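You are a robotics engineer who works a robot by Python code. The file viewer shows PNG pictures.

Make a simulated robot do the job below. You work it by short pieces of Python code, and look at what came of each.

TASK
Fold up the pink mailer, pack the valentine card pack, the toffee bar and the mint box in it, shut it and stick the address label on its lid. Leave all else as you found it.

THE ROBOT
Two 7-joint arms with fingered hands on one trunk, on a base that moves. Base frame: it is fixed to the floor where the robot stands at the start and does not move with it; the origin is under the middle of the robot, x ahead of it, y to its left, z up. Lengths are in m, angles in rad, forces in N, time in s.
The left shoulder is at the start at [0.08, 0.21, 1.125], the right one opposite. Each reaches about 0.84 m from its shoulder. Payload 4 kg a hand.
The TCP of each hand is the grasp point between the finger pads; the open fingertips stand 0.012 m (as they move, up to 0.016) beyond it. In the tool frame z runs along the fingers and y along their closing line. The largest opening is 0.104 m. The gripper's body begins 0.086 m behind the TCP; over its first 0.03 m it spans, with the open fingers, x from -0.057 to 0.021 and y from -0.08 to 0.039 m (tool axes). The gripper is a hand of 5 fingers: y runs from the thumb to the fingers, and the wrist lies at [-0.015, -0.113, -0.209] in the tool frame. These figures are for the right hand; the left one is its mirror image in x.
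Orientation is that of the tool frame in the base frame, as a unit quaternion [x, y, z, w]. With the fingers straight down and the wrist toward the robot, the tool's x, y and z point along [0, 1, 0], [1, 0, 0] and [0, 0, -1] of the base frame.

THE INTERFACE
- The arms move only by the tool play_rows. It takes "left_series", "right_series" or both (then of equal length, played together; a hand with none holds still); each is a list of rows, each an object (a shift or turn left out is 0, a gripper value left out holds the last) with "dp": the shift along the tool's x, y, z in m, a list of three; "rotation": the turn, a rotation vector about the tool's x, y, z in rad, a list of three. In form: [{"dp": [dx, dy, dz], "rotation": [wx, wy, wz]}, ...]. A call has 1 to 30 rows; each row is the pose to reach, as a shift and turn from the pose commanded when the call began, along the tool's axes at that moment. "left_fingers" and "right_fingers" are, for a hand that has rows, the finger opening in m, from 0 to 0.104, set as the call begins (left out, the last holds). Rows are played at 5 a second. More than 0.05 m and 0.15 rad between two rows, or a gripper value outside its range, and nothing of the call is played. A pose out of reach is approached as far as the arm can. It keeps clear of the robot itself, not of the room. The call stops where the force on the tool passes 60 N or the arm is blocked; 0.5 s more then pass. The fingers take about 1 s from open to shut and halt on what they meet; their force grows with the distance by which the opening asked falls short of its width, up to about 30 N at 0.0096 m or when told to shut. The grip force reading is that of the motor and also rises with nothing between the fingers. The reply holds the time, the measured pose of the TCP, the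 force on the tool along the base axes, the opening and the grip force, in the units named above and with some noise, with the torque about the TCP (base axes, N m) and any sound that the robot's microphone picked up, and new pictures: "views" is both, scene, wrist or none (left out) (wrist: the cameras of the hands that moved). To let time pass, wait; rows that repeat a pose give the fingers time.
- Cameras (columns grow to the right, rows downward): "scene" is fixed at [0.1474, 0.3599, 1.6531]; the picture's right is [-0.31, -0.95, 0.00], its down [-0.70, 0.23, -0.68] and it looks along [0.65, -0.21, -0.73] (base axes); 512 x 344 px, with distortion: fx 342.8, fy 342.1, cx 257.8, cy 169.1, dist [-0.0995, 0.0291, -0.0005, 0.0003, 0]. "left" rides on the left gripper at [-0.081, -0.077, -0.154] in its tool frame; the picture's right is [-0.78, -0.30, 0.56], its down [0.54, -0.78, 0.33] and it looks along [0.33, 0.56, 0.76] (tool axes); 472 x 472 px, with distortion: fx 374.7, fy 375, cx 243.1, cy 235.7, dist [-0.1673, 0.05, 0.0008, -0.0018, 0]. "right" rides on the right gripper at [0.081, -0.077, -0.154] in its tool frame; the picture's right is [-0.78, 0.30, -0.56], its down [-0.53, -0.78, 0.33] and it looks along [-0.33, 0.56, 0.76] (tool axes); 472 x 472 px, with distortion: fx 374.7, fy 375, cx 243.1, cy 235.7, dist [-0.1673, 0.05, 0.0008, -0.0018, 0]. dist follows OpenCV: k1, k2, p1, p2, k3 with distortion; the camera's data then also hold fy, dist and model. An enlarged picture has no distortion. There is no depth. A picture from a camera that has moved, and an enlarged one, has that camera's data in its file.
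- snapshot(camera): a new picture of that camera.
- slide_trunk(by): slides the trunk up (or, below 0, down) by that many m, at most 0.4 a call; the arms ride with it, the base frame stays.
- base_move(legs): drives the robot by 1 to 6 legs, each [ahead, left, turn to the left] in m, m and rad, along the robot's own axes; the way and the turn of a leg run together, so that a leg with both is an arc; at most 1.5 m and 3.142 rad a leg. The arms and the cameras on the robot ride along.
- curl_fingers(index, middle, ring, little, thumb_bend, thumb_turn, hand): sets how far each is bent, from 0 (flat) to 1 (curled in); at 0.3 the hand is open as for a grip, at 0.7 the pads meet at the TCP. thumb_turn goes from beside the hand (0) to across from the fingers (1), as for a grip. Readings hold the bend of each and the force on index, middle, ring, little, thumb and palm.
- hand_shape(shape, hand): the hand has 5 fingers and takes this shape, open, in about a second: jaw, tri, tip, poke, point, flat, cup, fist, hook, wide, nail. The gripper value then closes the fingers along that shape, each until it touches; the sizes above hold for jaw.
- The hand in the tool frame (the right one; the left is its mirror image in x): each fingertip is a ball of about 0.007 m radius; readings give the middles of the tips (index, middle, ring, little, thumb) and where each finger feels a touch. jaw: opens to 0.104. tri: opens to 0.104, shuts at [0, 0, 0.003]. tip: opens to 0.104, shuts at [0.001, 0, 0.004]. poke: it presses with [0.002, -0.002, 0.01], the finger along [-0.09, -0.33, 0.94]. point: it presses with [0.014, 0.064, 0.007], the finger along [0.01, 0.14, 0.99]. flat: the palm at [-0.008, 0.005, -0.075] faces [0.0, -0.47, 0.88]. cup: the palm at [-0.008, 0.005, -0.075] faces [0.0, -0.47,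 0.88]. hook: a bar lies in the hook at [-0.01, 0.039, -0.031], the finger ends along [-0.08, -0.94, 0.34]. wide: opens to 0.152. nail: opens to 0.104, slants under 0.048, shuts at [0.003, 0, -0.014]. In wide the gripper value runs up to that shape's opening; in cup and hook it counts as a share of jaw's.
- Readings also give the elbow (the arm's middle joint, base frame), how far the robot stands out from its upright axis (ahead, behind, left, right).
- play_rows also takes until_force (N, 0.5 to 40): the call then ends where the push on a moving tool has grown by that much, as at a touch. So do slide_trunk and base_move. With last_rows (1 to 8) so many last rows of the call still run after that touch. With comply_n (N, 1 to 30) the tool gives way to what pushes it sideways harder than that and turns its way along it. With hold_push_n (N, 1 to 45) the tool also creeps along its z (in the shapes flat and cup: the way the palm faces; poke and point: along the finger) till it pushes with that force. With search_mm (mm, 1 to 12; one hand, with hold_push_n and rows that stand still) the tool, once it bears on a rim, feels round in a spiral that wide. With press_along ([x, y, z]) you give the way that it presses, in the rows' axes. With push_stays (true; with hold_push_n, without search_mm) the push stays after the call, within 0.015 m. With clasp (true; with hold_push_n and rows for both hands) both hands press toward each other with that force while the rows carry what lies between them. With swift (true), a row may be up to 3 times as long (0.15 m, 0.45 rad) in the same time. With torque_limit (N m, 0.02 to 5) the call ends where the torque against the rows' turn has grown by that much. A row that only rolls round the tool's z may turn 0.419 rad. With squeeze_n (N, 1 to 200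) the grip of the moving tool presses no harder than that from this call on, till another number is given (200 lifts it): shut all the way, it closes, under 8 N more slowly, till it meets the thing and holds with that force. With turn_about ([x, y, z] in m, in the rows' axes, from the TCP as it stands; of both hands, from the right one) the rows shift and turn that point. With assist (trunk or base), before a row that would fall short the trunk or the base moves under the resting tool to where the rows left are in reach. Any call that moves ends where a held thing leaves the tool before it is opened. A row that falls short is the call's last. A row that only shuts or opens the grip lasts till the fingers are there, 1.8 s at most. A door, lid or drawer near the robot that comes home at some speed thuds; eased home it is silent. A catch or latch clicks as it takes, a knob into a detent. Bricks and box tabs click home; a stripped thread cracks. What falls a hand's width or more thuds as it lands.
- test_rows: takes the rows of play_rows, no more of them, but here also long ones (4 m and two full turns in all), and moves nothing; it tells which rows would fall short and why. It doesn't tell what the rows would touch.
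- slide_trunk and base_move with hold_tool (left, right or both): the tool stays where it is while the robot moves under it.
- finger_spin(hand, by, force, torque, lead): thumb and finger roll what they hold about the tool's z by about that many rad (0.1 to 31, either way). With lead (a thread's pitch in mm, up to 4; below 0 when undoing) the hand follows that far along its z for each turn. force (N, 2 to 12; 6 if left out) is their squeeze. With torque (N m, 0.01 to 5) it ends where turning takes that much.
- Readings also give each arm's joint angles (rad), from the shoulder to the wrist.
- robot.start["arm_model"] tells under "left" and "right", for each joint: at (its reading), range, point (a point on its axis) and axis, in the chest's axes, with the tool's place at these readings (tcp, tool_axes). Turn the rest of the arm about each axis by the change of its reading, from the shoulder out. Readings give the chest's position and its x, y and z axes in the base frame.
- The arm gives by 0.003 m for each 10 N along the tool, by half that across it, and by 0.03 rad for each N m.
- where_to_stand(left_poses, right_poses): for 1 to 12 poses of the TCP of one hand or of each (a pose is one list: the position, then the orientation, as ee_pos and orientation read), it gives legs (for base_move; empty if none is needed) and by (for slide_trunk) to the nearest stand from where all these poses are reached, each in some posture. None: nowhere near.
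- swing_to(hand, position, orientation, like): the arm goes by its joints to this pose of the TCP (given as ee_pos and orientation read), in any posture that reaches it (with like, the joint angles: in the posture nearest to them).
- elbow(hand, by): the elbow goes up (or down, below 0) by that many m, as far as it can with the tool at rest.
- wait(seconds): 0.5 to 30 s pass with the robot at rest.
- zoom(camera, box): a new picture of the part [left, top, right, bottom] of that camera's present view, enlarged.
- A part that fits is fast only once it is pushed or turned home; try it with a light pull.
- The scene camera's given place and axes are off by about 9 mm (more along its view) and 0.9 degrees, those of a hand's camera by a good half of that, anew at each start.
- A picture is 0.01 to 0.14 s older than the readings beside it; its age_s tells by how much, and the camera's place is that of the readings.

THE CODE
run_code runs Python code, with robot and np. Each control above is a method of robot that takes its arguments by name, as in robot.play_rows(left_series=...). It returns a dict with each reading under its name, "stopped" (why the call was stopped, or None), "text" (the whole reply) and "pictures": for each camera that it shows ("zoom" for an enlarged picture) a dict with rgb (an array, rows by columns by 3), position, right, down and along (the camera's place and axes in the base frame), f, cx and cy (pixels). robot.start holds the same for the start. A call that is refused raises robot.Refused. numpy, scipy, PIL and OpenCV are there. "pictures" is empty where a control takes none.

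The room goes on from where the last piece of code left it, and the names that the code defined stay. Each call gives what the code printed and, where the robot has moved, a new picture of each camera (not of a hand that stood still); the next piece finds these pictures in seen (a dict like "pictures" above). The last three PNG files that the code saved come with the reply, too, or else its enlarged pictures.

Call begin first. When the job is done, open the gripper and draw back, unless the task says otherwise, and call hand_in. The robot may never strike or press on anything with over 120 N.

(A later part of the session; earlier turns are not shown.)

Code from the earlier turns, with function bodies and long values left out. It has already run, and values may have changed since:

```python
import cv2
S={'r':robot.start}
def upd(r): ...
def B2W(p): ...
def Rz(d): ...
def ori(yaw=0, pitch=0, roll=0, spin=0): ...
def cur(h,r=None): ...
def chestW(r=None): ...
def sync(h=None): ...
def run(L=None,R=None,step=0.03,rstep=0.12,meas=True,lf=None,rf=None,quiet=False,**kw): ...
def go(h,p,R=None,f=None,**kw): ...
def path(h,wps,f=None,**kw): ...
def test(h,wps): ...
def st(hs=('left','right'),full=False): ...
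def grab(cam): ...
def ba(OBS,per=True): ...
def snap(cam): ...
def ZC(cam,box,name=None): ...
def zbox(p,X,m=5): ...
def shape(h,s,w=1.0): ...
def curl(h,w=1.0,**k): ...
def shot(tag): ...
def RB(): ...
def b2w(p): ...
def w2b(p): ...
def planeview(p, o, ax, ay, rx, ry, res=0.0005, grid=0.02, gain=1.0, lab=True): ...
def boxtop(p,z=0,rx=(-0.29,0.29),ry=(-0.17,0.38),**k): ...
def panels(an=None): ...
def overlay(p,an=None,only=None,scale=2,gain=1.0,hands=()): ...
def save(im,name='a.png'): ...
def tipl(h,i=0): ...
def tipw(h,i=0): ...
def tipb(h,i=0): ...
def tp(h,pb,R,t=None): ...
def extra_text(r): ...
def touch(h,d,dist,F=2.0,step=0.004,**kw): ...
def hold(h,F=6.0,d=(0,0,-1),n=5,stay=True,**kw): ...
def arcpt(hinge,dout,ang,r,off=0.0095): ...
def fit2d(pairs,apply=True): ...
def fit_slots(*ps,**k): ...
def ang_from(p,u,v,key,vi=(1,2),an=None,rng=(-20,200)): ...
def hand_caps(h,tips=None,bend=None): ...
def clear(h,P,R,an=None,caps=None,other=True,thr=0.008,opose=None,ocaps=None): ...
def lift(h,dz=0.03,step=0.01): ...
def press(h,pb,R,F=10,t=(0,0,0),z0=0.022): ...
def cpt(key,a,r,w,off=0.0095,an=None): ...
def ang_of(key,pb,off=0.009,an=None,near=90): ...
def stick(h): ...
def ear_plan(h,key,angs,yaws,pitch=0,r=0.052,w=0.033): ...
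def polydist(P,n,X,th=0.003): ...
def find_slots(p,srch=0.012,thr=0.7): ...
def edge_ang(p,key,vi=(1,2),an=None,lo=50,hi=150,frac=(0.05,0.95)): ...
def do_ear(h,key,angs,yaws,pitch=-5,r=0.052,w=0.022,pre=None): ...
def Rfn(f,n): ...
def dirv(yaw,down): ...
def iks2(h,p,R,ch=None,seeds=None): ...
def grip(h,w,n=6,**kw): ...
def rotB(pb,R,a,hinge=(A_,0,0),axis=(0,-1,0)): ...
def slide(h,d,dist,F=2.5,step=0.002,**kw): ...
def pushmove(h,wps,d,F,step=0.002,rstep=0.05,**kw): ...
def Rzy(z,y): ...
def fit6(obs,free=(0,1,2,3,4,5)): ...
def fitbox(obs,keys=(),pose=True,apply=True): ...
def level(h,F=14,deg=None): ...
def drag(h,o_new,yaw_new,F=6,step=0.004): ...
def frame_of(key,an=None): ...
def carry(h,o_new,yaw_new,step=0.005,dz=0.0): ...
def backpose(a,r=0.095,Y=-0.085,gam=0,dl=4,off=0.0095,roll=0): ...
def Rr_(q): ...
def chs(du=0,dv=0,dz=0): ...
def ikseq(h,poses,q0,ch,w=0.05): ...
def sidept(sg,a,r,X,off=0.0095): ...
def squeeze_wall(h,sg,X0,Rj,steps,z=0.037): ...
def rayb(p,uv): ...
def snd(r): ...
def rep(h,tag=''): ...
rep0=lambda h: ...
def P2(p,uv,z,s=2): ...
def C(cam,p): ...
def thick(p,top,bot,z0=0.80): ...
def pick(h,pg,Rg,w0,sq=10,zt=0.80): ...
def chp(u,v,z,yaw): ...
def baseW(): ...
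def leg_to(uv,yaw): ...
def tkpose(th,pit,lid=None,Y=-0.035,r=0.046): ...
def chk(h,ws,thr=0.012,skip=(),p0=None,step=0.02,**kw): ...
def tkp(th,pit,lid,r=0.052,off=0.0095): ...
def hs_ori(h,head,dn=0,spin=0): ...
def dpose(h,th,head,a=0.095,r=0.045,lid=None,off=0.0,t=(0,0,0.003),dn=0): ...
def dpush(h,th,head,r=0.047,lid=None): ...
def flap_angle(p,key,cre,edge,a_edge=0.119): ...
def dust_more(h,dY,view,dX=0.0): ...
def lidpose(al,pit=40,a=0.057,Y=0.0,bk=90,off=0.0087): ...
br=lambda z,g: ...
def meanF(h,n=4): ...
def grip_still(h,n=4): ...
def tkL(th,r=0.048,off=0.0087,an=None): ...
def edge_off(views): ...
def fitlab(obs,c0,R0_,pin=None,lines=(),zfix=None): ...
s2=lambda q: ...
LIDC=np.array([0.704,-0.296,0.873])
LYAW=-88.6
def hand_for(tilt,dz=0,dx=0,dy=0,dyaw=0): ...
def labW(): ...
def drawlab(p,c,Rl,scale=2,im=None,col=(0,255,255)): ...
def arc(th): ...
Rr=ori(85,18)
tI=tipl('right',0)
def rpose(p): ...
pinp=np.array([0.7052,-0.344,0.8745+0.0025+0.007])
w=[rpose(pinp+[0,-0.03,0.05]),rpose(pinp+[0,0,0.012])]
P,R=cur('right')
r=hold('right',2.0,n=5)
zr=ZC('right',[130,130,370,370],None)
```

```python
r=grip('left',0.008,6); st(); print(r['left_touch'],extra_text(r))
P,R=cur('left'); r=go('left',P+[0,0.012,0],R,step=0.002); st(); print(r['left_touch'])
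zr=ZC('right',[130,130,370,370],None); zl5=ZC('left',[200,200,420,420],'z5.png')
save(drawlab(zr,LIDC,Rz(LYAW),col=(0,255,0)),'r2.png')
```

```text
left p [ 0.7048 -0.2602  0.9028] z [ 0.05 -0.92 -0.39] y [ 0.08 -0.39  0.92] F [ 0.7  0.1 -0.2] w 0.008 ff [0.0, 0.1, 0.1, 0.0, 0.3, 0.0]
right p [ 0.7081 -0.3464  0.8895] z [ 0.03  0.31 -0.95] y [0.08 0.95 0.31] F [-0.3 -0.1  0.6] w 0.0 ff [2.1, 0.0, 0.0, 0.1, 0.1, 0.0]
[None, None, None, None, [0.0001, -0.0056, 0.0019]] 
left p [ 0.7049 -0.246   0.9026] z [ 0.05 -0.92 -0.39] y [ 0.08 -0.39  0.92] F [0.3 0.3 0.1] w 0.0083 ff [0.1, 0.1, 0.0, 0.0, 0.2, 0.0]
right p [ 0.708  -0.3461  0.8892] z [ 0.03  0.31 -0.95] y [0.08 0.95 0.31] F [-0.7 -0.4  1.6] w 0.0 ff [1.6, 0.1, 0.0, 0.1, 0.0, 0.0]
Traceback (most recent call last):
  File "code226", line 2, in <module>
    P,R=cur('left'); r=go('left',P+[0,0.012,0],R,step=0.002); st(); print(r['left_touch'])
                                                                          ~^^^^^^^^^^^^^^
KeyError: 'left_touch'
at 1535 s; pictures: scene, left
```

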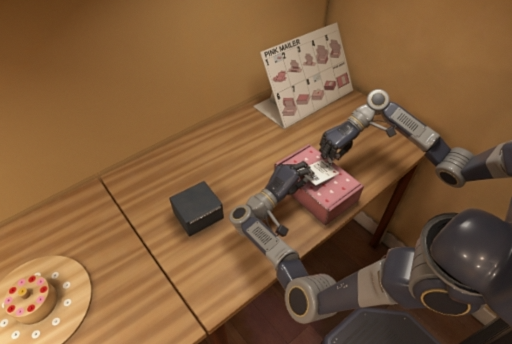

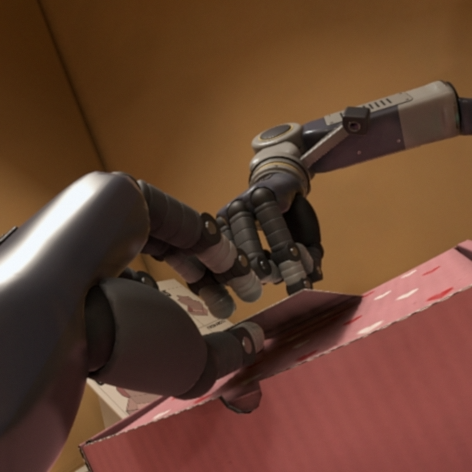

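```python
P,R=cur('left'); r=go('left',P+[0,0.022,0],R,step=0.002); upd(robot.wait(seconds=0.6)); st(); print(snd(r),extra_text(r))
zr=ZC('right',[130,130,370,370],None); zl5=ZC('left',[200,200,420,420],'z5.png')
save(drawlab(zr,LIDC,Rz(LYAW),col=(0,255,0)),'r2.png')
```

```text
left p [ 0.703  -0.2262  0.9037] z [ 0.05 -0.92 -0.39] y [ 0.08 -0.39  0.92] F [-0.3  0.  -0.2] w 0.0081 ff [0.0, 0.0, 0.0, 0.1, 0.1, 0.0]
right p [ 0.7081 -0.3465  0.8845] z [ 0.03  0.31 -0.95] y [0.08 0.95 0.31] F [-0.7 -0.2  1. ] w 0.0 ff [1.1, 0.0, 0.1, 0.1, 0.1, 0.0]
[]
at 1539 s; pictures: scene, right, left, z5.png, r2.png
```

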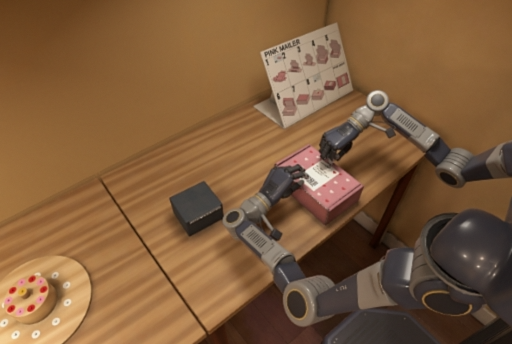

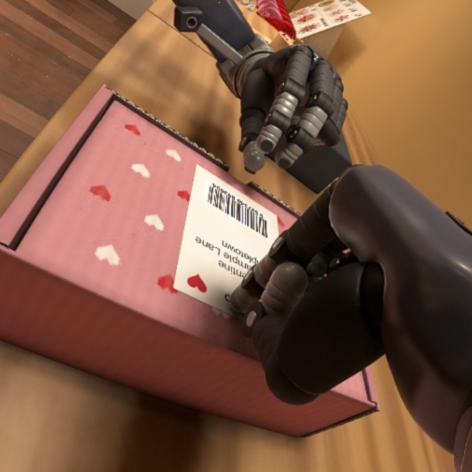

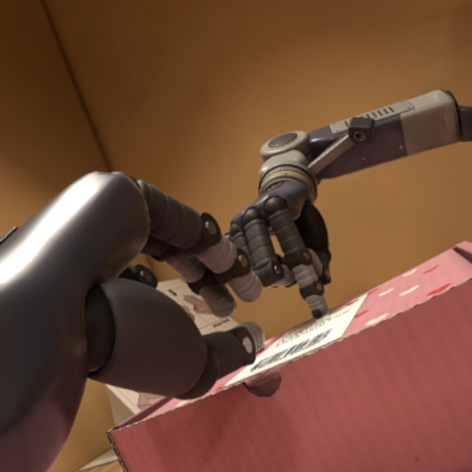

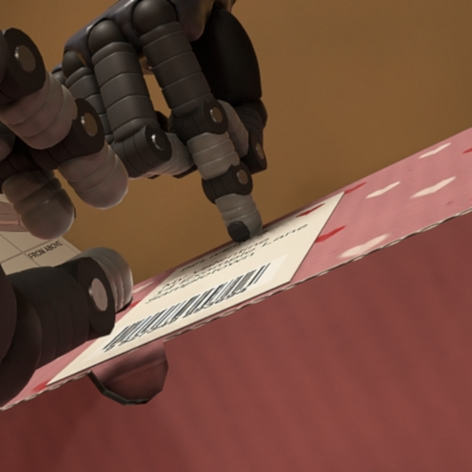

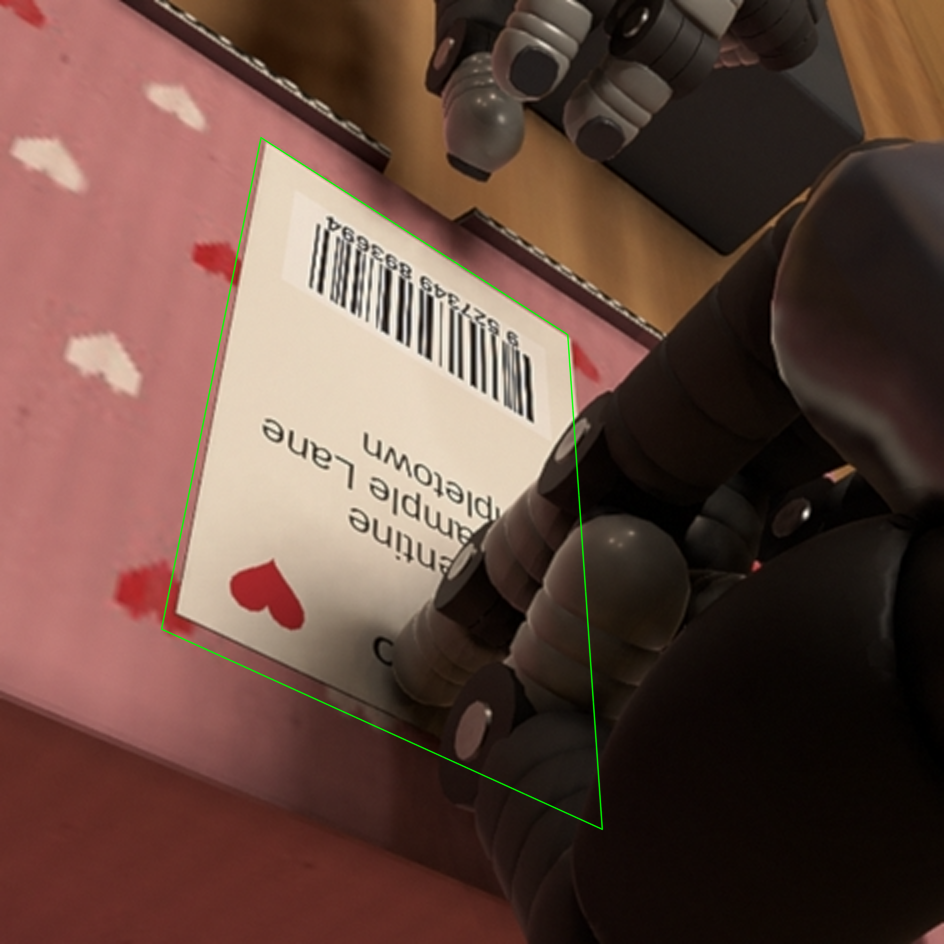

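```python
P,R=cur('left'); w=[(P+[0,0.02,0.03],R),(np.array([0.68,-0.13,0.99]),ori(-70,45))]
chk('left',w,thr=0.012); print(test('left',w)); path('left',w,step=0.02,rstep=0.1)
def press(x,y,F=8,n=8):
    t=LIDC+Rz(LYAW)@[x,y,0]; t[2]=0.873+0.007
    P,R=cur('right'); 
    path('right',[(P+[0,0,0.012],R),rpose(t+[0,0,0.014])],step=0.012)
    for _ in range(2):
        e=t[:2]-tipw('right',0)[:2]
        if np.linalg.norm(e)>0.002:
            P,R=cur('right'); go('right',P+np.r_[e,0],R,step=0.005)
    r=touch('right',(0,0,-1),0.022,1.5,step=0.003,quiet=True); z0=tipw('right',0)[2]
    r=hold('right',F,n=n,stay=False); print('at',(x,y),'z0 %.4f'%z0,tipw('right',0).round(4),r['right_finger forces'],r.get('right_mean force'),snd(r))
press(0,0,8)
zl5=ZC('left',[100,150,420,470],'z5.png')
```

```text
path clear
every row is in reach
left fingertips at the last pose, as now bent (base frame): [[0.685, 0.098, 0.995], [0.699, 0.109, 0.996], [0.676, 0.161, 1.024], [0.681, 0.174, 1.028], [0.681, 0.116, 0.98]]
None 
at (0, 0) z0 0.8819 [ 0.704  -0.2972  0.8806] [7.8, 0.1, 0.0, 0.0, 0.0, 0.0] [-0.7, -0.77, 7.17] []
at 1546 s; pictures: scene, right, left, z5.png
```

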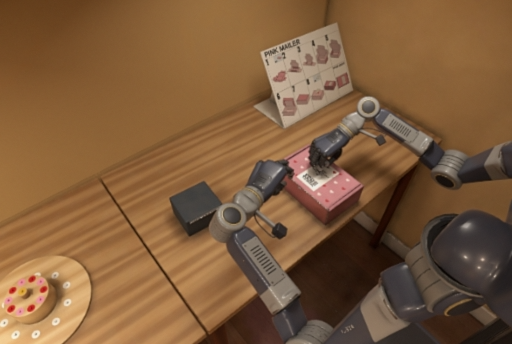

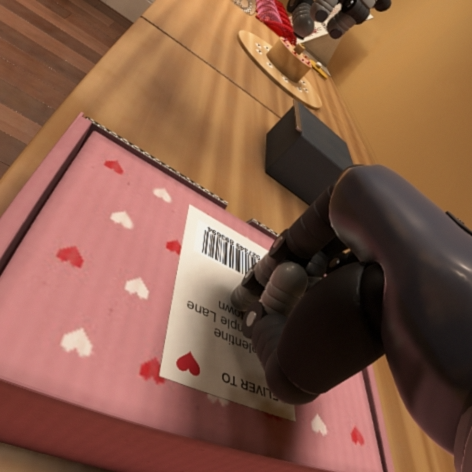

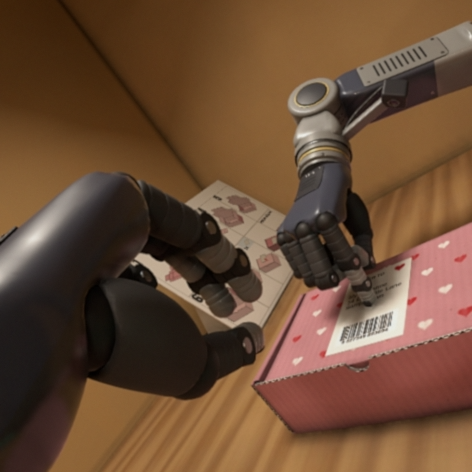

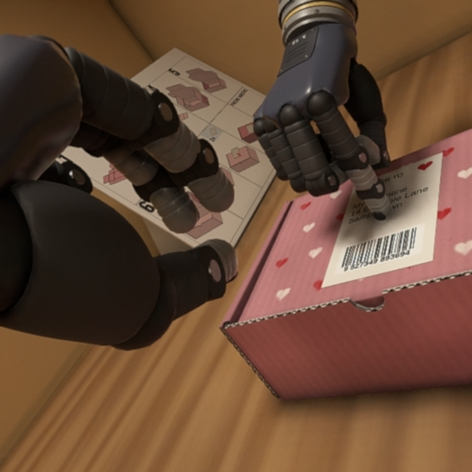

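```python
print(test('right',[rpose(LIDC+Rz(LYAW)@[x,y,0.007]) for x,y in ((-0.045,0.027),(-0.045,-0.027),(0.045,-0.027),(0.045,0.027))]))
for x,y in ((-0.045,0),(-0.045,0.027),(0,0.027),(0.045,0.027)): press(x,y,8)
zl5=ZC('left',[280,230,460,410],'z5.png')
```

```text
every row is in reach
right fingertips at the last pose, as now bent (base frame): [[0.805, -0.068, 0.876], [0.821, -0.084, 0.922], [0.838, -0.086, 0.928], [0.85, -0.086, 0.934], [0.805, -0.085, 0.916]]
None 
at (-0.045, 0) z0 0.8789 [ 0.7027 -0.2492  0.881 ] [8.0, 0.0, 0.0, 0.0, 0.0, 0.0] [-0.55, -0.45, 7.17] []
None 
at (-0.045, 0.027) z0 0.8784 [ 0.7287 -0.2484  0.8778] [8.5, 0.1, 0.0, 0.0, 0.0, 0.0] [0.05, -1.23, 7.51] []
None 
at (0, 0.027) z0 0.8817 [ 0.7319 -0.2948  0.8795] [8.7, 0.0, 0.0, 0.1, 0.1, 0.0] [0.01, -1.5, 7.37] []
None 
at (0.045, 0.027) z0 0.8841 [ 0.7303 -0.3394  0.882 ] [8.2, 0.0, 0.1, 0.0, 0.1, 0.1] [-1.21, -0.77, 7.54] []
at 1568 s; pictures: scene, right, z5.png
```

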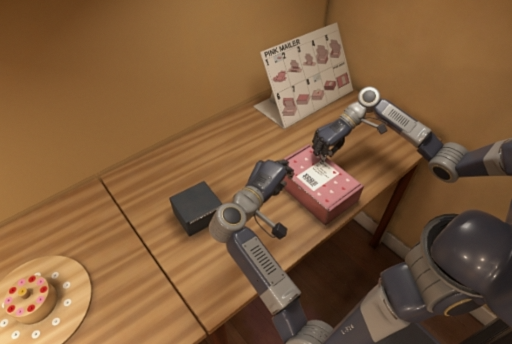

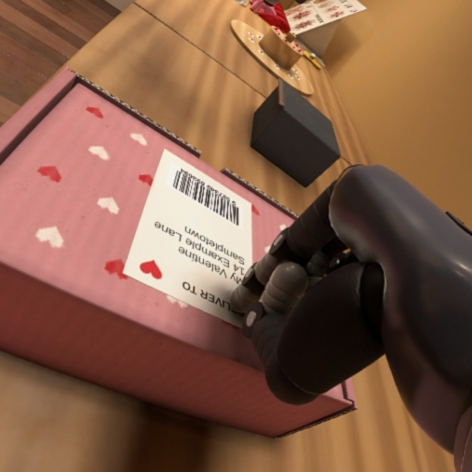

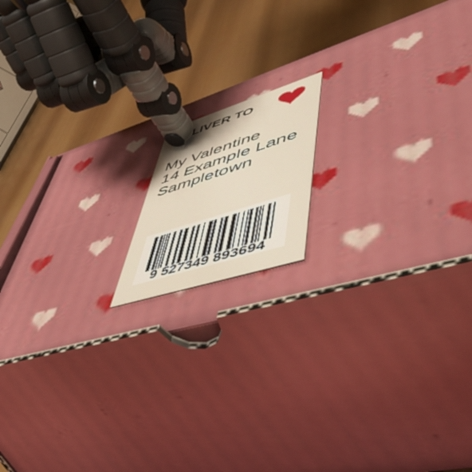

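```python
for x,y in ((0.045,0),(0.045,-0.027),(0,-0.027),(-0.045,-0.027)): press(x,y,8)
press(0,0,10,n=10)
zl5=ZC('left',[280,230,460,410],'z5.png')
```

```text
None 
at (0.045, 0) z0 0.8822 [ 0.7054 -0.34    0.8815] [7.6, 0.0, 0.0, 0.1, 0.0, 0.0] [-0.61, -0.51, 6.96] []
None 
at (0.045, -0.027) z0 0.8803 [ 0.6761 -0.3385  0.8815] [7.7, 0.0, 0.0, 0.1, 0.0, 0.0] [-0.17, -1.18, 7.35] []
None 
at (0, -0.027) z0 0.8796 [ 0.6776 -0.2963  0.8801] [6.1, 0.1, 0.0, 0.0, 0.1, 0.0] [0.03, -1.55, 7.29] []
None 
at (-0.045, -0.027) z0 0.8795 [ 0.6777 -0.2535  0.879 ] [7.9, 0.0, 0.1, 0.1, 0.1, 0.0] [0.17, -0.75, 7.4] []
None 
at (0, 0) z0 0.8804 [ 0.7031 -0.2954  0.8792] [9.0, 0.0, 0.0, 0.0, 0.0, 0.1] [-1.73, -0.86, 9.2] []
at 1594 s; pictures: scene, right, z5.png
```

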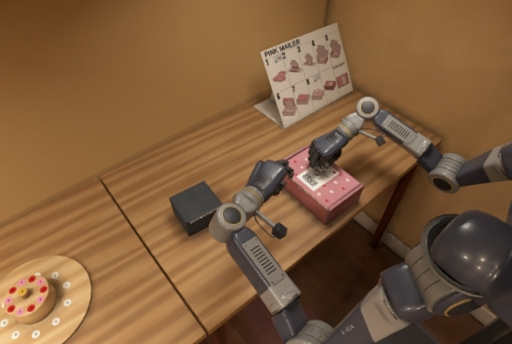

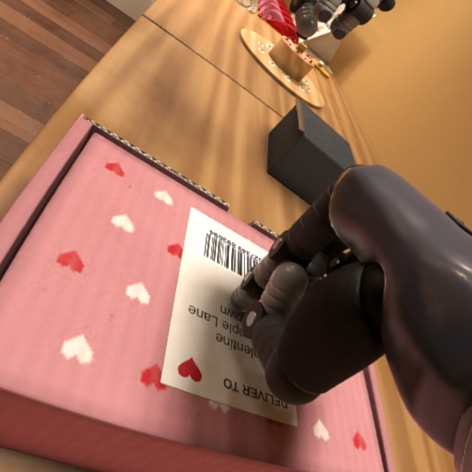

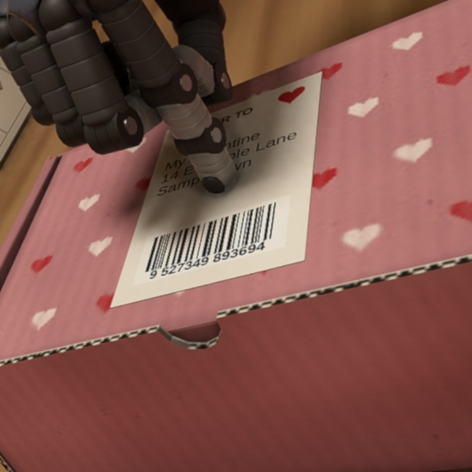

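```python
lift('right',0.012); shape('left','poke',1.0)
tL=tipl('left',0); Rl_=ori(-60,22)
def lpose(p): return np.array(p)-Rl_@tL,Rl_
lp=np.array([0.768,-0.245,0.878])
w=[lpose(lp+[-0.01,0.03,0.08]),lpose(lp+[0,0,0.014])]
print(test('left',w+[lpose(lp)])); chk('left',w+[lpose(lp)],thr=0.025)
```

```text
every row is in reach
left fingertips at the last pose, as now bent (base frame): [[0.806, 0.032, 0.878], [0.795, 0.054, 0.923], [0.801, 0.07, 0.929], [0.806, 0.082, 0.935], [0.788, 0.04, 0.917]]
   ('F', 'index3') (19, [-0.05, 0.068, 0.08])
   ('lid', 'index3') (-4, [-0.05, 0.068, 0.08])
   ('tk', 'index3') (13, [-0.05, 0.068, 0.08])
   ('F', 'thumb2') (15, [-0.05, 0.068, 0.08])
   ('F', 'thumb3') (17, [-0.05, 0.068, 0.08])
   ('lid', 'index2') (12, [-0.05, 0.068, 0.08])
   ('lid', 'thumb2') (14, [-0.05, 0.068, 0.08])
   ('lid', 'thumb3') (17, [-0.05, 0.068, 0.08])
   ('tk', 'index2') (23, [-0.05, 0.068, 0.08])
   ('tk', 'thumb2') (14, [-0.05, 0.068, 0.08])
   ('tk', 'thumb3') (17, [-0.05, 0.068, 0.08])
at 1597 s; pictures: scene, right, left
```

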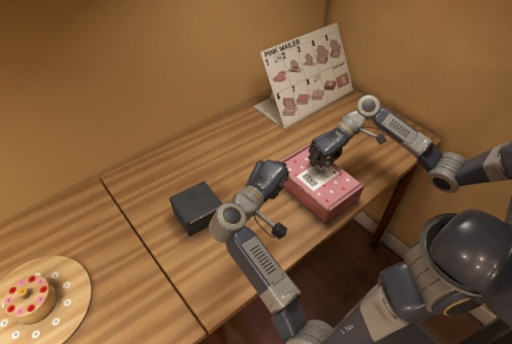

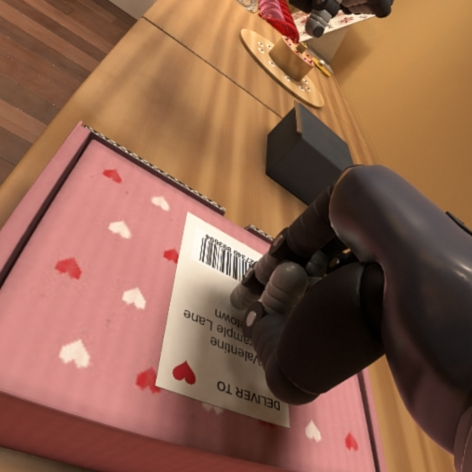

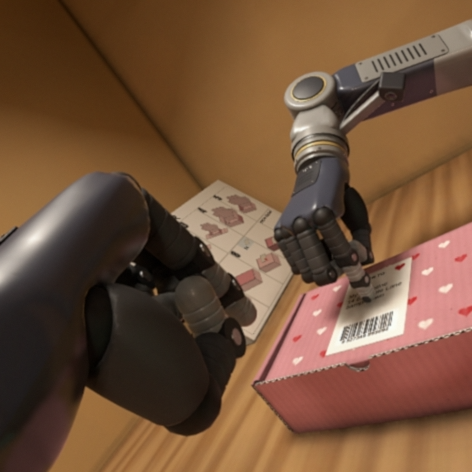

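```python
path('left',w,step=0.015,rstep=0.08)
touch('left',(0,0,-1),0.022,1.5,step=0.003,quiet=True); hold('left',8,n=6,stay=True); print(tipw('left',0))
touch('right',(0,0,-1),0.022,1.2,step=0.003,quiet=True); hold('right',2.5,n=4,stay=False); st()
za=ZC('left',[230,130,470,370],'za.png')
P,R=cur('right'); d=np.array([-0.78,-0.62,0])
rows=[{'dp':[float(x) for x in R.T@(d*0.001*i)]} for i in list(range(1,9))+[8,8,8]]
r=upd(robot.play_rows(right_series=rows,hold_push_n=2.5,press_along=[float(x) for x in R.T@np.array([0,0,-1.])])); sync('right'); st(); print(tipw('right',0),r.get('right_mean force'),snd(r))
zb=ZC('left',[230,130,470,370],'zb.png')
```

```text
None 
[ 0.7677 -0.2443  0.8792]
None 
left p [ 0.769  -0.243   0.8802] z [ 0.19 -0.32 -0.93] y [ 0.46 -0.8   0.38] F [-0.4  1.1  8.2] w 0.0001 ff [8.2, 0.1, 0.1, 0.1, 0.0, 0.0]
right p [ 0.7037 -0.2973  0.8835] z [ 0.03  0.3  -0.95] y [0.08 0.95 0.3 ] F [-0.7 -1.6  2.1] w 0.0 ff [2.8, 0.1, 0.1, 0.1, 0.1, 0.0]
left p [ 0.769  -0.243   0.8805] z [ 0.19 -0.33 -0.92] y [ 0.46 -0.8   0.38] F [-0.9  0.5  8.6] w 0.0001 ff [8.6, 0.0, 0.1, 0.0, 0.0, 0.0]
right p [ 0.6974 -0.3024  0.8827] z [ 0.03  0.3  -0.95] y [0.08 0.95 0.3 ] F [-0.4  1.5  3.2] w 0.0 ff [3.2, 0.0, 0.0, 0.0, 0.0, 0.0]
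[ 0.6958 -0.3013  0.8794] [0.19, 1.29, 3.38] []
at 1609 s; pictures: scene, right, left, za.png, zb.png
```

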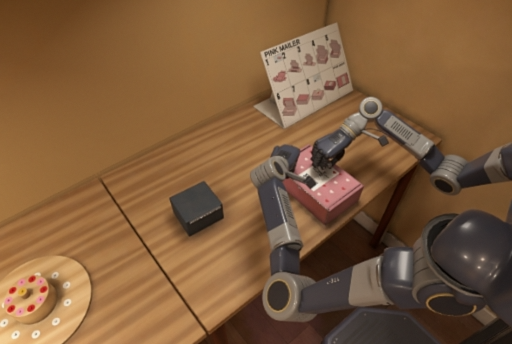

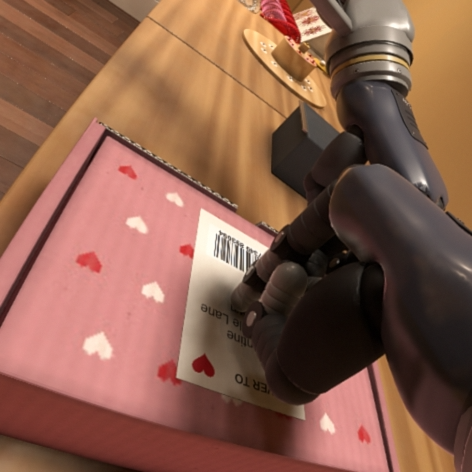

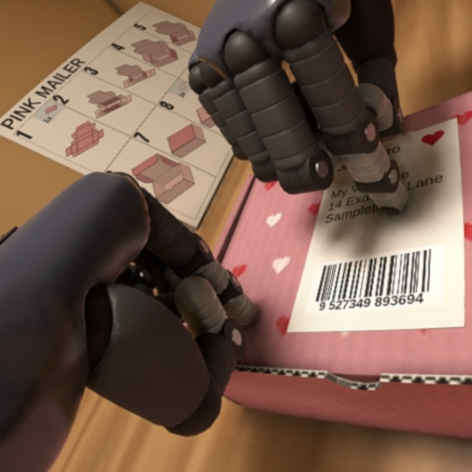

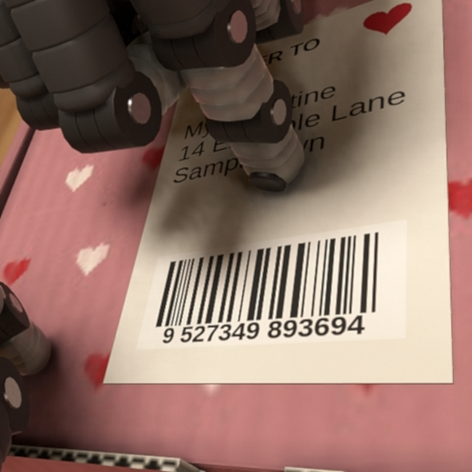

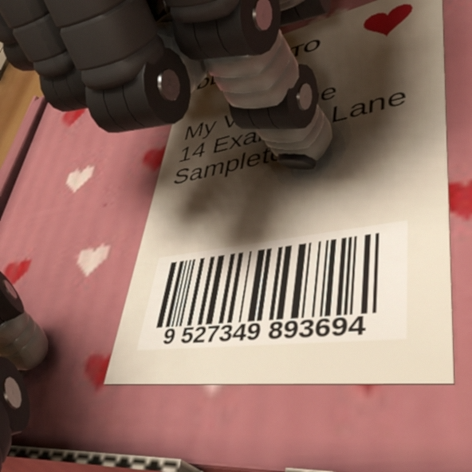

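```python
for x,y in ((0.023,-0.014),(0.023,0.014),(-0.023,-0.014)): 
    press(x,y,12,n=8)
press(0,0,15,n=10); st()
zb=ZC('left',[230,130,470,400],'zb.png')
```

```text
None 
at (0.023, -0.014) z0 0.8829 [ 0.6899 -0.3169  0.8795] [11.4, 0.1, 0.0, 0.0, 0.0, 0.1] [-0.85, -0.88, 10.61] []
None 
at (0.023, 0.014) z0 0.8803 [ 0.7185 -0.3185  0.8824] [11.8, 0.0, 0.1, 0.1, 0.0, 0.0] [-1.84, -2.43, 10.93] []
None 
at (-0.023, -0.014) z0 0.8801 [ 0.6914 -0.2714  0.8796] [12.1, 0.0, 0.1, 0.0, 0.1, 0.0] [-0.67, -0.94, 10.99] []
None 
at (0, 0) z0 0.8821 [ 0.7049 -0.2951  0.8815] [15.1, 0.0, 0.0, 0.0, 0.0, 0.0] [-1.8, -1.18, 13.39] []
left p [ 0.77   -0.2437  0.8805] z [ 0.2  -0.33 -0.92] y [ 0.46 -0.8   0.38] F [1.6 1.5 6.3] w 0.0001 ff [7.3, 0.0, 0.1, 0.0, 0.1, 0.1]
right p [ 0.7066 -0.2972  0.8838] z [ 0.03  0.31 -0.95] y [0.09 0.95 0.31] F [-2.3 -0.4 16. ] w 0.0 ff [15.1, 0.0, 0.0, 0.0, 0.0, 0.0]
at 1630 s; pictures: scene, right, zb.png
```

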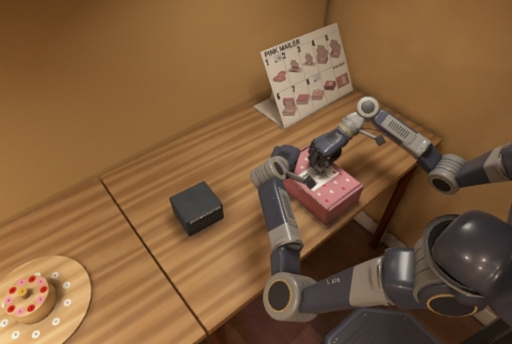

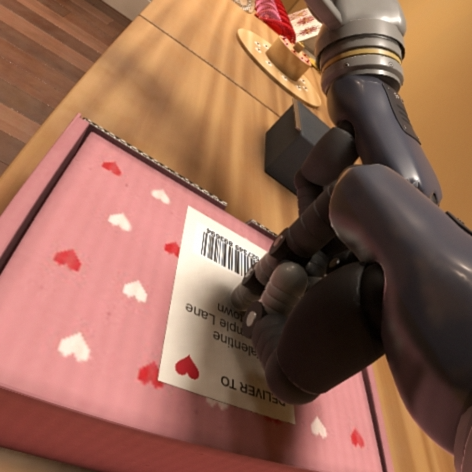

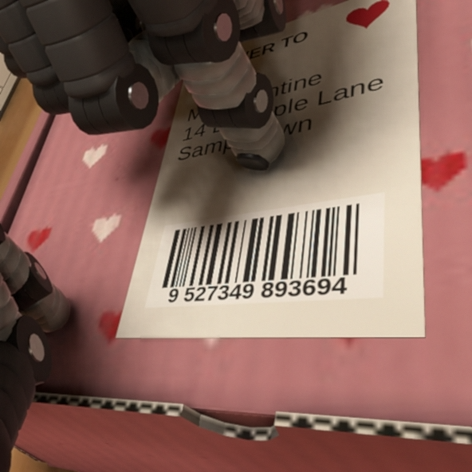

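```python
lift('right',0.014)
Rr=ori(85,36); t=np.array([0.697,-0.300,0.880]); print(clear('right',*rpose(t),thr=0.015))
if all(d>5 for k,g,d in clear('right',*rpose(t),thr=0.015) if g not in('index3','index2')):
    go('right',*rpose(t+[0,0,0.014]),step=0.01,rstep=0.06)
    touch('right',(0,0,-1),0.022,1.2,step=0.003,quiet=True); hold('right',2.5,n=4,stay=False); print(tipw('right',0),S['r'].get('right_touch'))
    za=ZC('left',[230,130,470,400],'za.png')
    for k in range(4):
        P,R=cur('right'); d=np.array([-0.78,-0.62,0])
        rows=[{'dp':[float(x) for x in R.T@(d*0.001*i)]} for i in (1,2,3,3,3)]
        r=upd(robot.play_rows(right_series=rows,hold_push_n=2.5,press_along=[float(x) for x in R.T@np.array([0,0,-1.])])); sync('right'); print(tipw('right',0).round(4),B2W(r['right_mean force']).round(2),snd(r))
    zb=ZC('left',[230,130,470,400],'zb.png')
```

```text
[('lid', 'index2', 15), ('lid', 'index3', -2), ('lid', 'thumb2', 8), ('lid', 'thumb3', 10)]
None 
[ 0.6994 -0.2976  0.8803] [[0.0021, -0.0045, 0.0076], None, None, None, None]
[ 0.6966 -0.2976  0.8797] [0.99 0.65 2.39] []
[ 0.6927 -0.3024  0.8781] [0.83 0.91 2.86] []
[ 0.6912 -0.3036  0.8789] [1.24 2.   2.55] []
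[ 0.6896 -0.3046  0.8788] [1.05 1.27 2.84] []
at 1641 s; pictures: scene, right, za.png, zb.png
```

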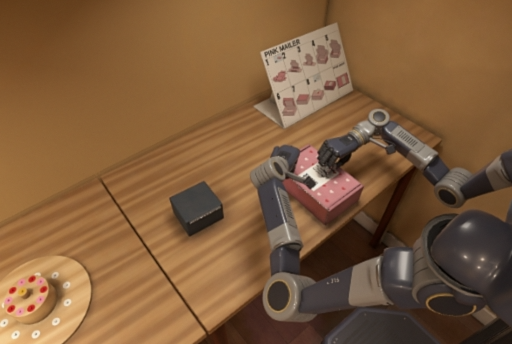

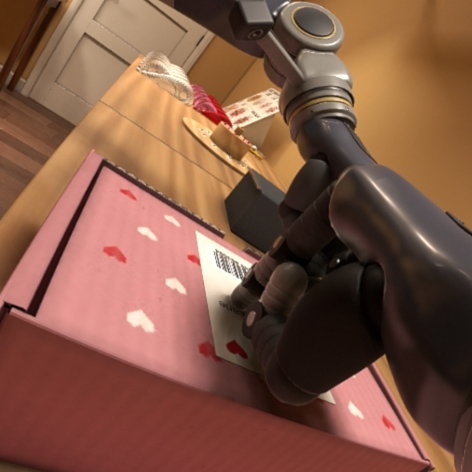

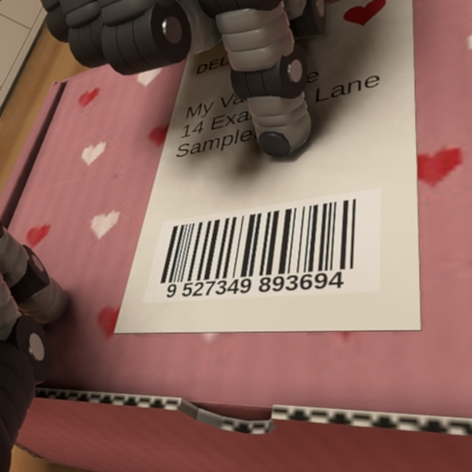

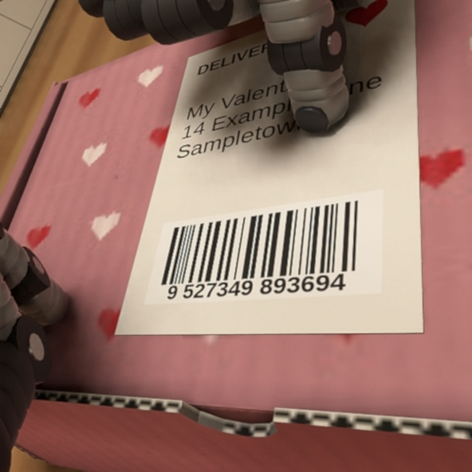

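```python
lift('right',0.03); lift('left',0.03)
wr=[(np.array([0.70,-0.37,0.97]),ori(85,20)),(np.array([0.72,-0.46,1.0]),ori(85,3))]
wl=[(np.array([0.74,-0.19,0.98]),ori(-60,22)),(np.array([0.70,-0.12,1.0]),ori(-65,10))]
print(test('right',wr)[:60],test('left',wl)[:60]); chk('right',wr); chk('left',wl)
run(L=wl,R=wr,step=0.02,rstep=0.08); upd(robot.wait(seconds=3.0)); st(full=True)
prf=snap('right'); plf=snap('left')
save(cv2.resize(prf['rgb'],None,fx=2,fy=2,interpolation=cv2.INTER_CUBIC),'rf.png'); save(cv2.resize(plf['rgb'],None,fx=2,fy=2,interpolation=cv2.INTER_CUBIC),'lf.png')
zs=ZC('scene',[262,135,382,235],'zs.png')
```

```text
every row is in reach
right fingertips at the last pose, as  every row is in reach
left fingertips at the last pose, as n
   path clear
   path clear
left p [ 0.7017 -0.119   0.999 ] z [ 0.07 -0.17 -0.98] y [ 0.41 -0.89  0.18] F [-1.  -0.3  0.3] w 0.0001 ff [0.0, 0.0, 0.1, 0.1, 0.0, 0.1]
   j [0.902, 1.133, -1.091, 1.524, 1.597, -1.333, -0.679] elbow [0.4058 0.145  1.0577] bend [0.71, 0.93, 0.95, 0.96, 1.0, 1.0]
right p [ 0.7207 -0.4578  0.9999] z [ 0.    0.05 -1.  ] y [0.09 0.99 0.05] F [ 0.2  0.  -0.4] w 0.0 ff [0.0, 0.1, 0.1, 0.1, 0.0, 0.0]
   j [0.461, 1.068, -0.513, 1.18, 1.25, -1.871, -1.077] elbow [ 0.4759 -0.6161  1.0325] bend [0.71, 0.93, 0.95, 0.96, 1.0, 1.0]
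at 1648 s; pictures: scene, right, left, rf.png, lf.png, zs.png
```

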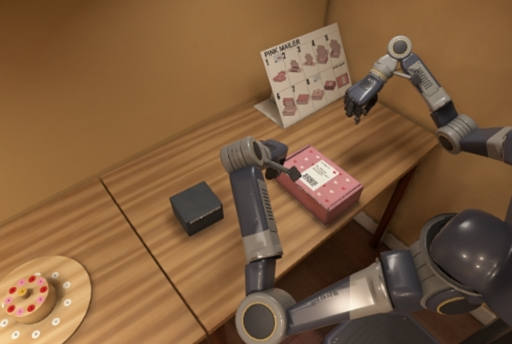

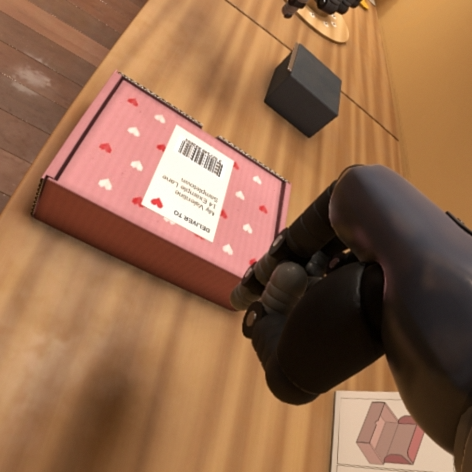

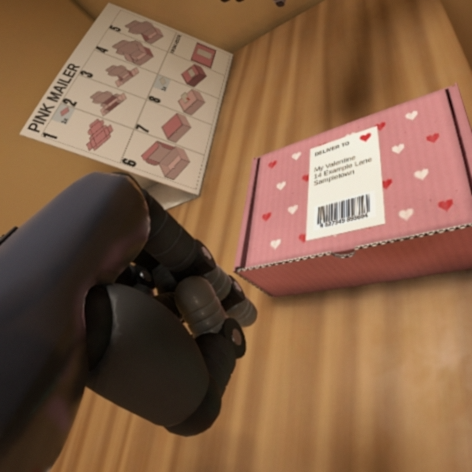

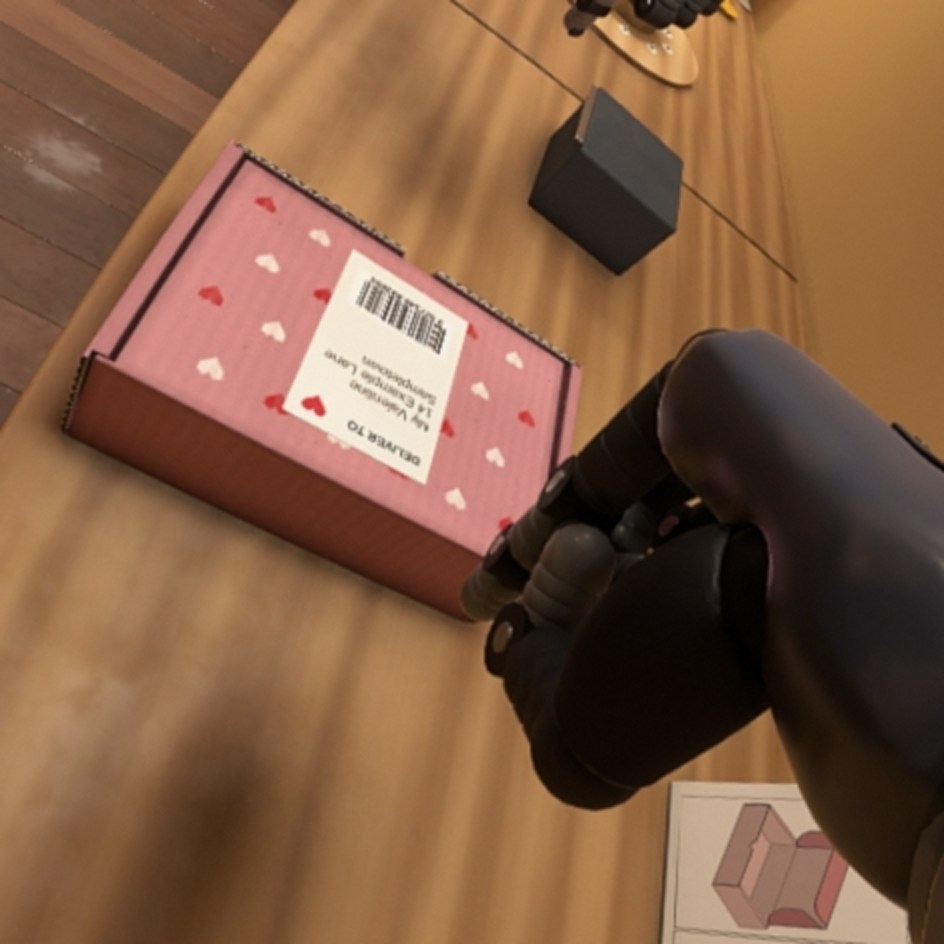

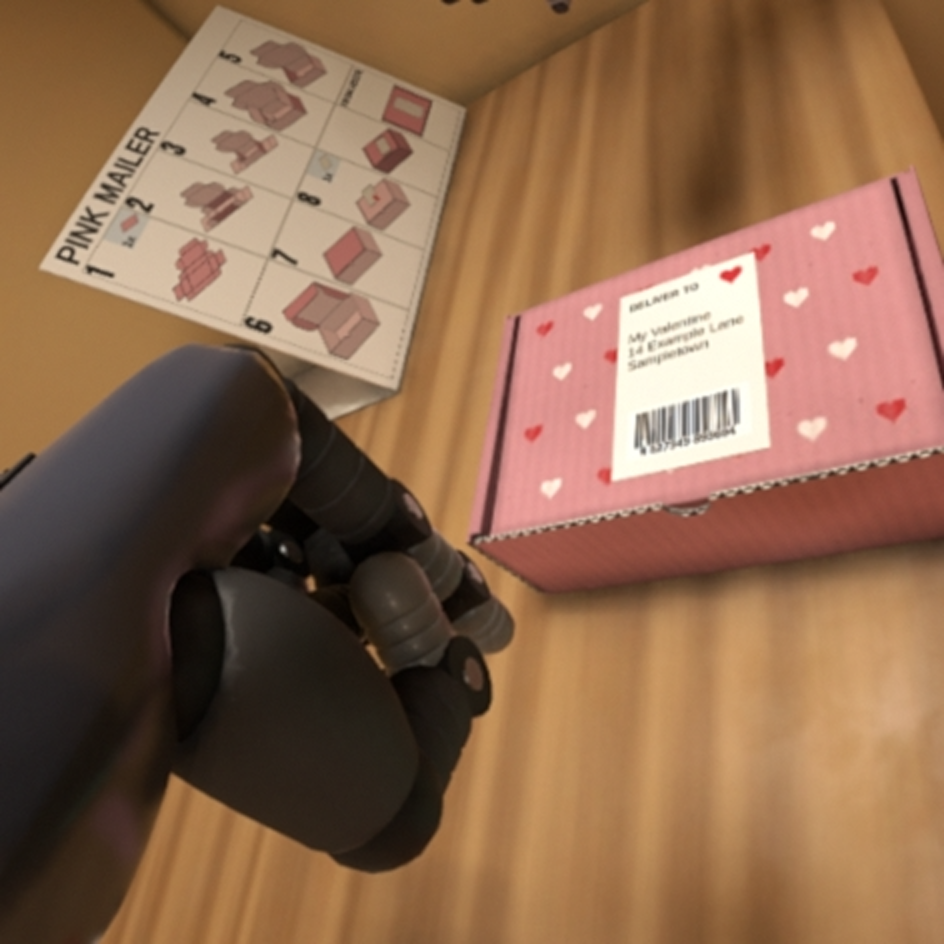

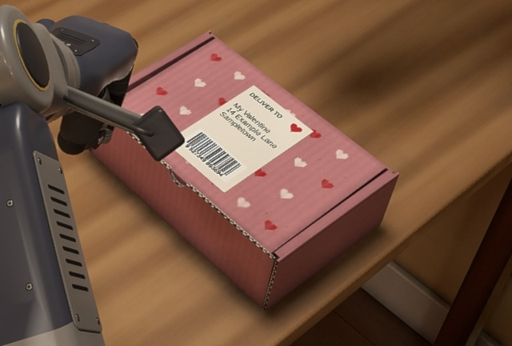

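```python
lab=np.array([P2(prf,q,0.873) for q in ((354,250),(468,322),(425,484),(283,407))]); print(lab.round(4),lab.mean(0))
FN,FF,HN=P2(prf,(247,161),0.870),P2(prf,(565,363),0.870),P2(prf,(116,361),0.875)
print('lid centre',(FF+HN)/2,'lid yaw',np.degrees(np.arctan2(*(FF-FN)[[1,0]])),'label yaw',np.degrees(np.arctan2(*((lab[1]-lab[0])+(lab[2]-lab[3]))[[1,0]])))
zc=ZC('left',[145,25,245,125],'zc.png'); zc2=ZC('scene',[255,20,360,130],'zc2.png')
```

```text
[[ 0.6671 -0.2397  0.873 ]
 [ 0.7418 -0.2382  0.873 ]
 [ 0.7447 -0.3491  0.873 ]
 [ 0.6684 -0.3498  0.873 ]] [ 0.7055 -0.2942  0.873 ]
lid centre [ 0.7059 -0.2942  0.8725] lid yaw 1.5341775833765343 label yaw 0.8328637693267693
at 1648 s; pictures: zc.png, zc2.png
```

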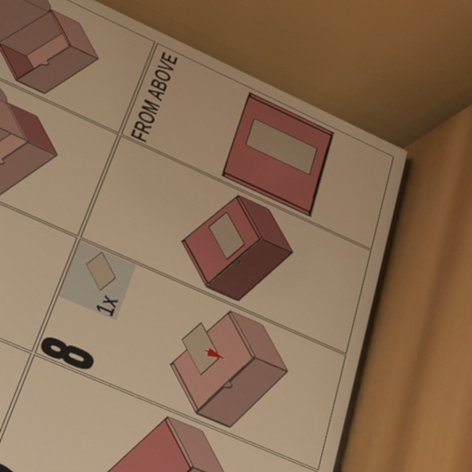

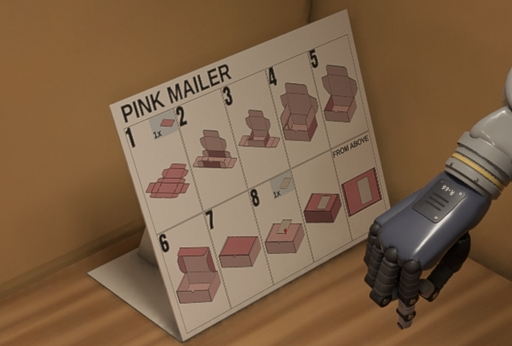

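```python
wl=[(np.array([0.66,-0.05,1.05]),ori(-40,15)),(np.array([0.60,0.0,1.06]),ori(-15,20))]
wr=[(np.array([0.67,-0.50,1.05]),ori(60,10)),(np.array([0.61,-0.54,1.06]),ori(35,15))]
print(test('left',wl)[:80]); print(test('right',wr)[:80]); chk('left',wl,thr=0.03); chk('right',wr,thr=0.03)
ikseq('left',wl,S['r']['left_joint angles'],chestW()); ikseq('right',wr,S['r']['right_joint angles'],chestW())
run(L=wl,R=wr,step=0.02,rstep=0.08)
shape('left','jaw',0.5); shape('right','jaw',0.5)
r=upd(robot.base_move(legs=[[-0.12,0,0]])); print(r['stopped'],snd(r))
r=upd(robot.wait(seconds=8)); print(snd(r)); st(full=True)
zs=ZC('scene',[140,10,400,260],'zs.png'); zs2=ZC('scene',[262,135,382,235],'zs2.png')
```

```text
every row is in reach
left fingertips at the last pose, as now bent (base frame)
every row is in reach
right fingertips at the last pose, as now bent (base frame
   path clear
   path clear
   [ 1.21  1.07 -1.01  1.87  1.42 -1.32 -0.27] elbow [0.33 0.17 1.04] err 0.000 0.000
   [ 1.52  0.88 -0.99  2.24  1.14 -1.39  0.07] elbow [0.25 0.15 0.99] err 0.000 0.000
   [ 0.63  0.91 -0.36  1.62  1.21 -1.89 -0.64] elbow [ 0.43 -0.64  0.99] err 0.000 0.000
   [ 0.79  0.71 -0.25  2.05  1.07 -1.92 -0.34] elbow [ 0.38 -0.63  0.95] err 0.000 0.000
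None []
[]
left p [ 0.4841 -0.0019  1.0615] z [ 0.33 -0.08 -0.94] y [ 0.91 -0.25  0.34] F [-1.2  0.  -0.3] w 0.1029 ff [0.0, 0.0, 0.0, 0.1, 0.1, 0.0]
   j [1.56, 0.963, -1.052, 2.257, 1.166, -1.326, 0.124] elbow [0.1232 0.1663 1.0156] bend [0.32, 0.3, 0.3, 0.3, 0.33, 0.97]
right p [ 0.4939 -0.5424  1.0608] z [ 0.22  0.15 -0.96] y [0.79 0.55 0.26] F [-0.8  0.5 -0.4] w 0.0988 ff [0.0, 0.1, 0.0, 0.1, 0.1, 0.1]
   j [0.967, 0.749, -0.436, 2.04, 1.175, -1.817, -0.295] elbow [ 0.2373 -0.6572  0.9613] bend [0.3, 0.3, 0.3, 0.33, 0.33, 0.98]
at 1664 s; pictures: scene, right, left, zs.png, zs2.png
```

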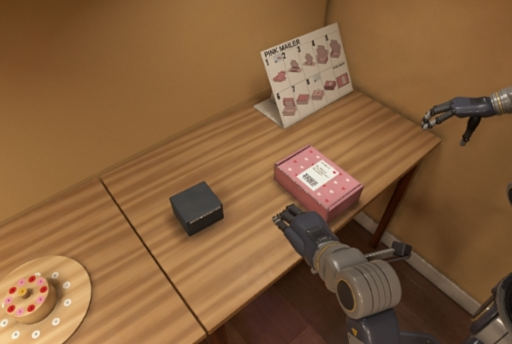

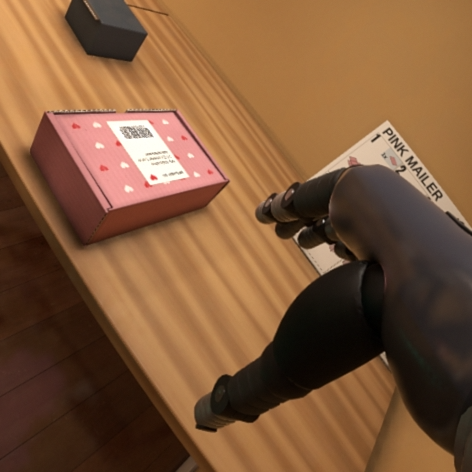

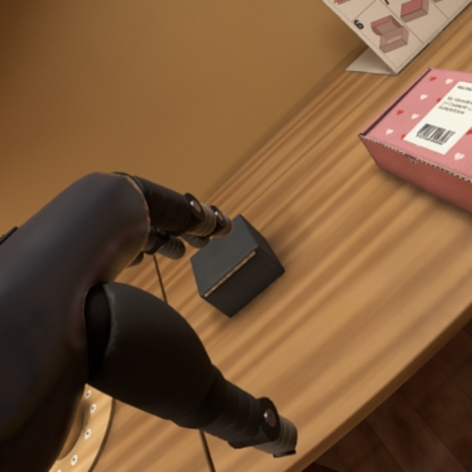

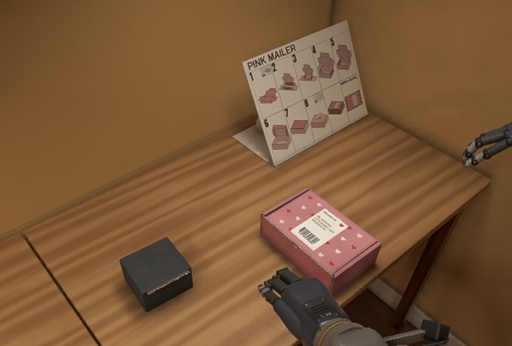

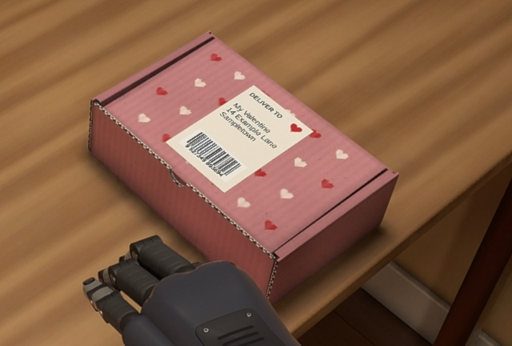

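```python
a=robot.start['pictures']['scene']['rgb']; b=grab('scene')['rgb']
save(cv2.resize(np.vstack([a,b]),None,fx=1.5,fy=1.5,interpolation=cv2.INTER_CUBIC),'cmp.png')
```

```text
at 1664 s; pictures: cmp.png
```

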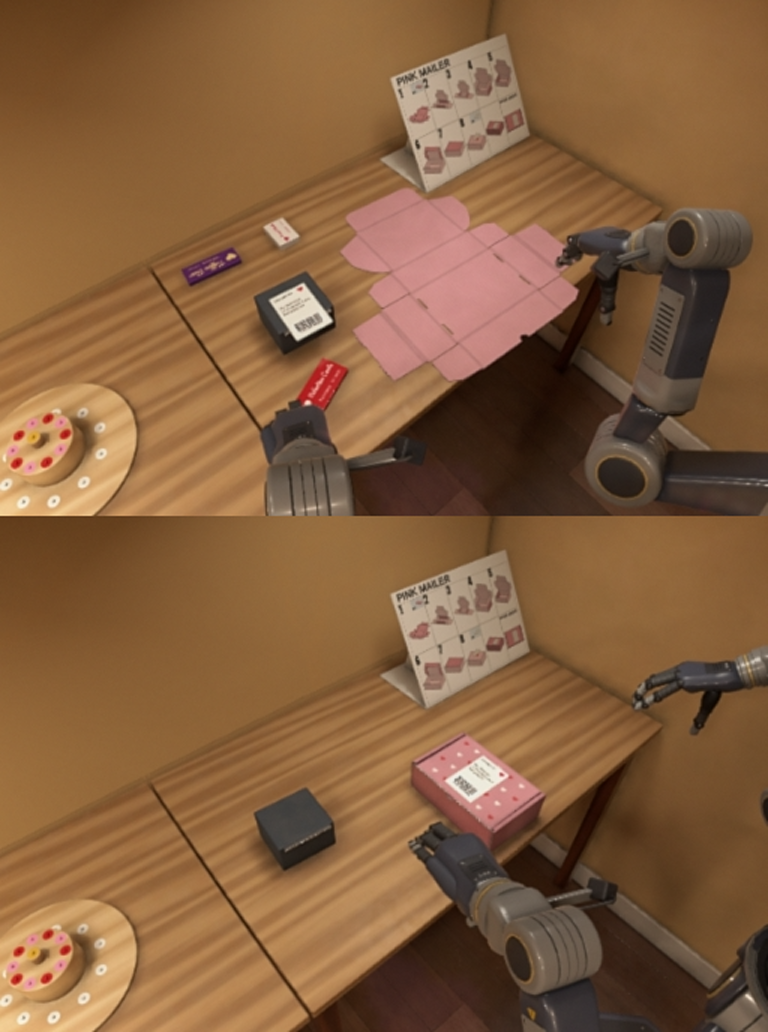

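Request:
hand_in()

```text
Handed in.
```

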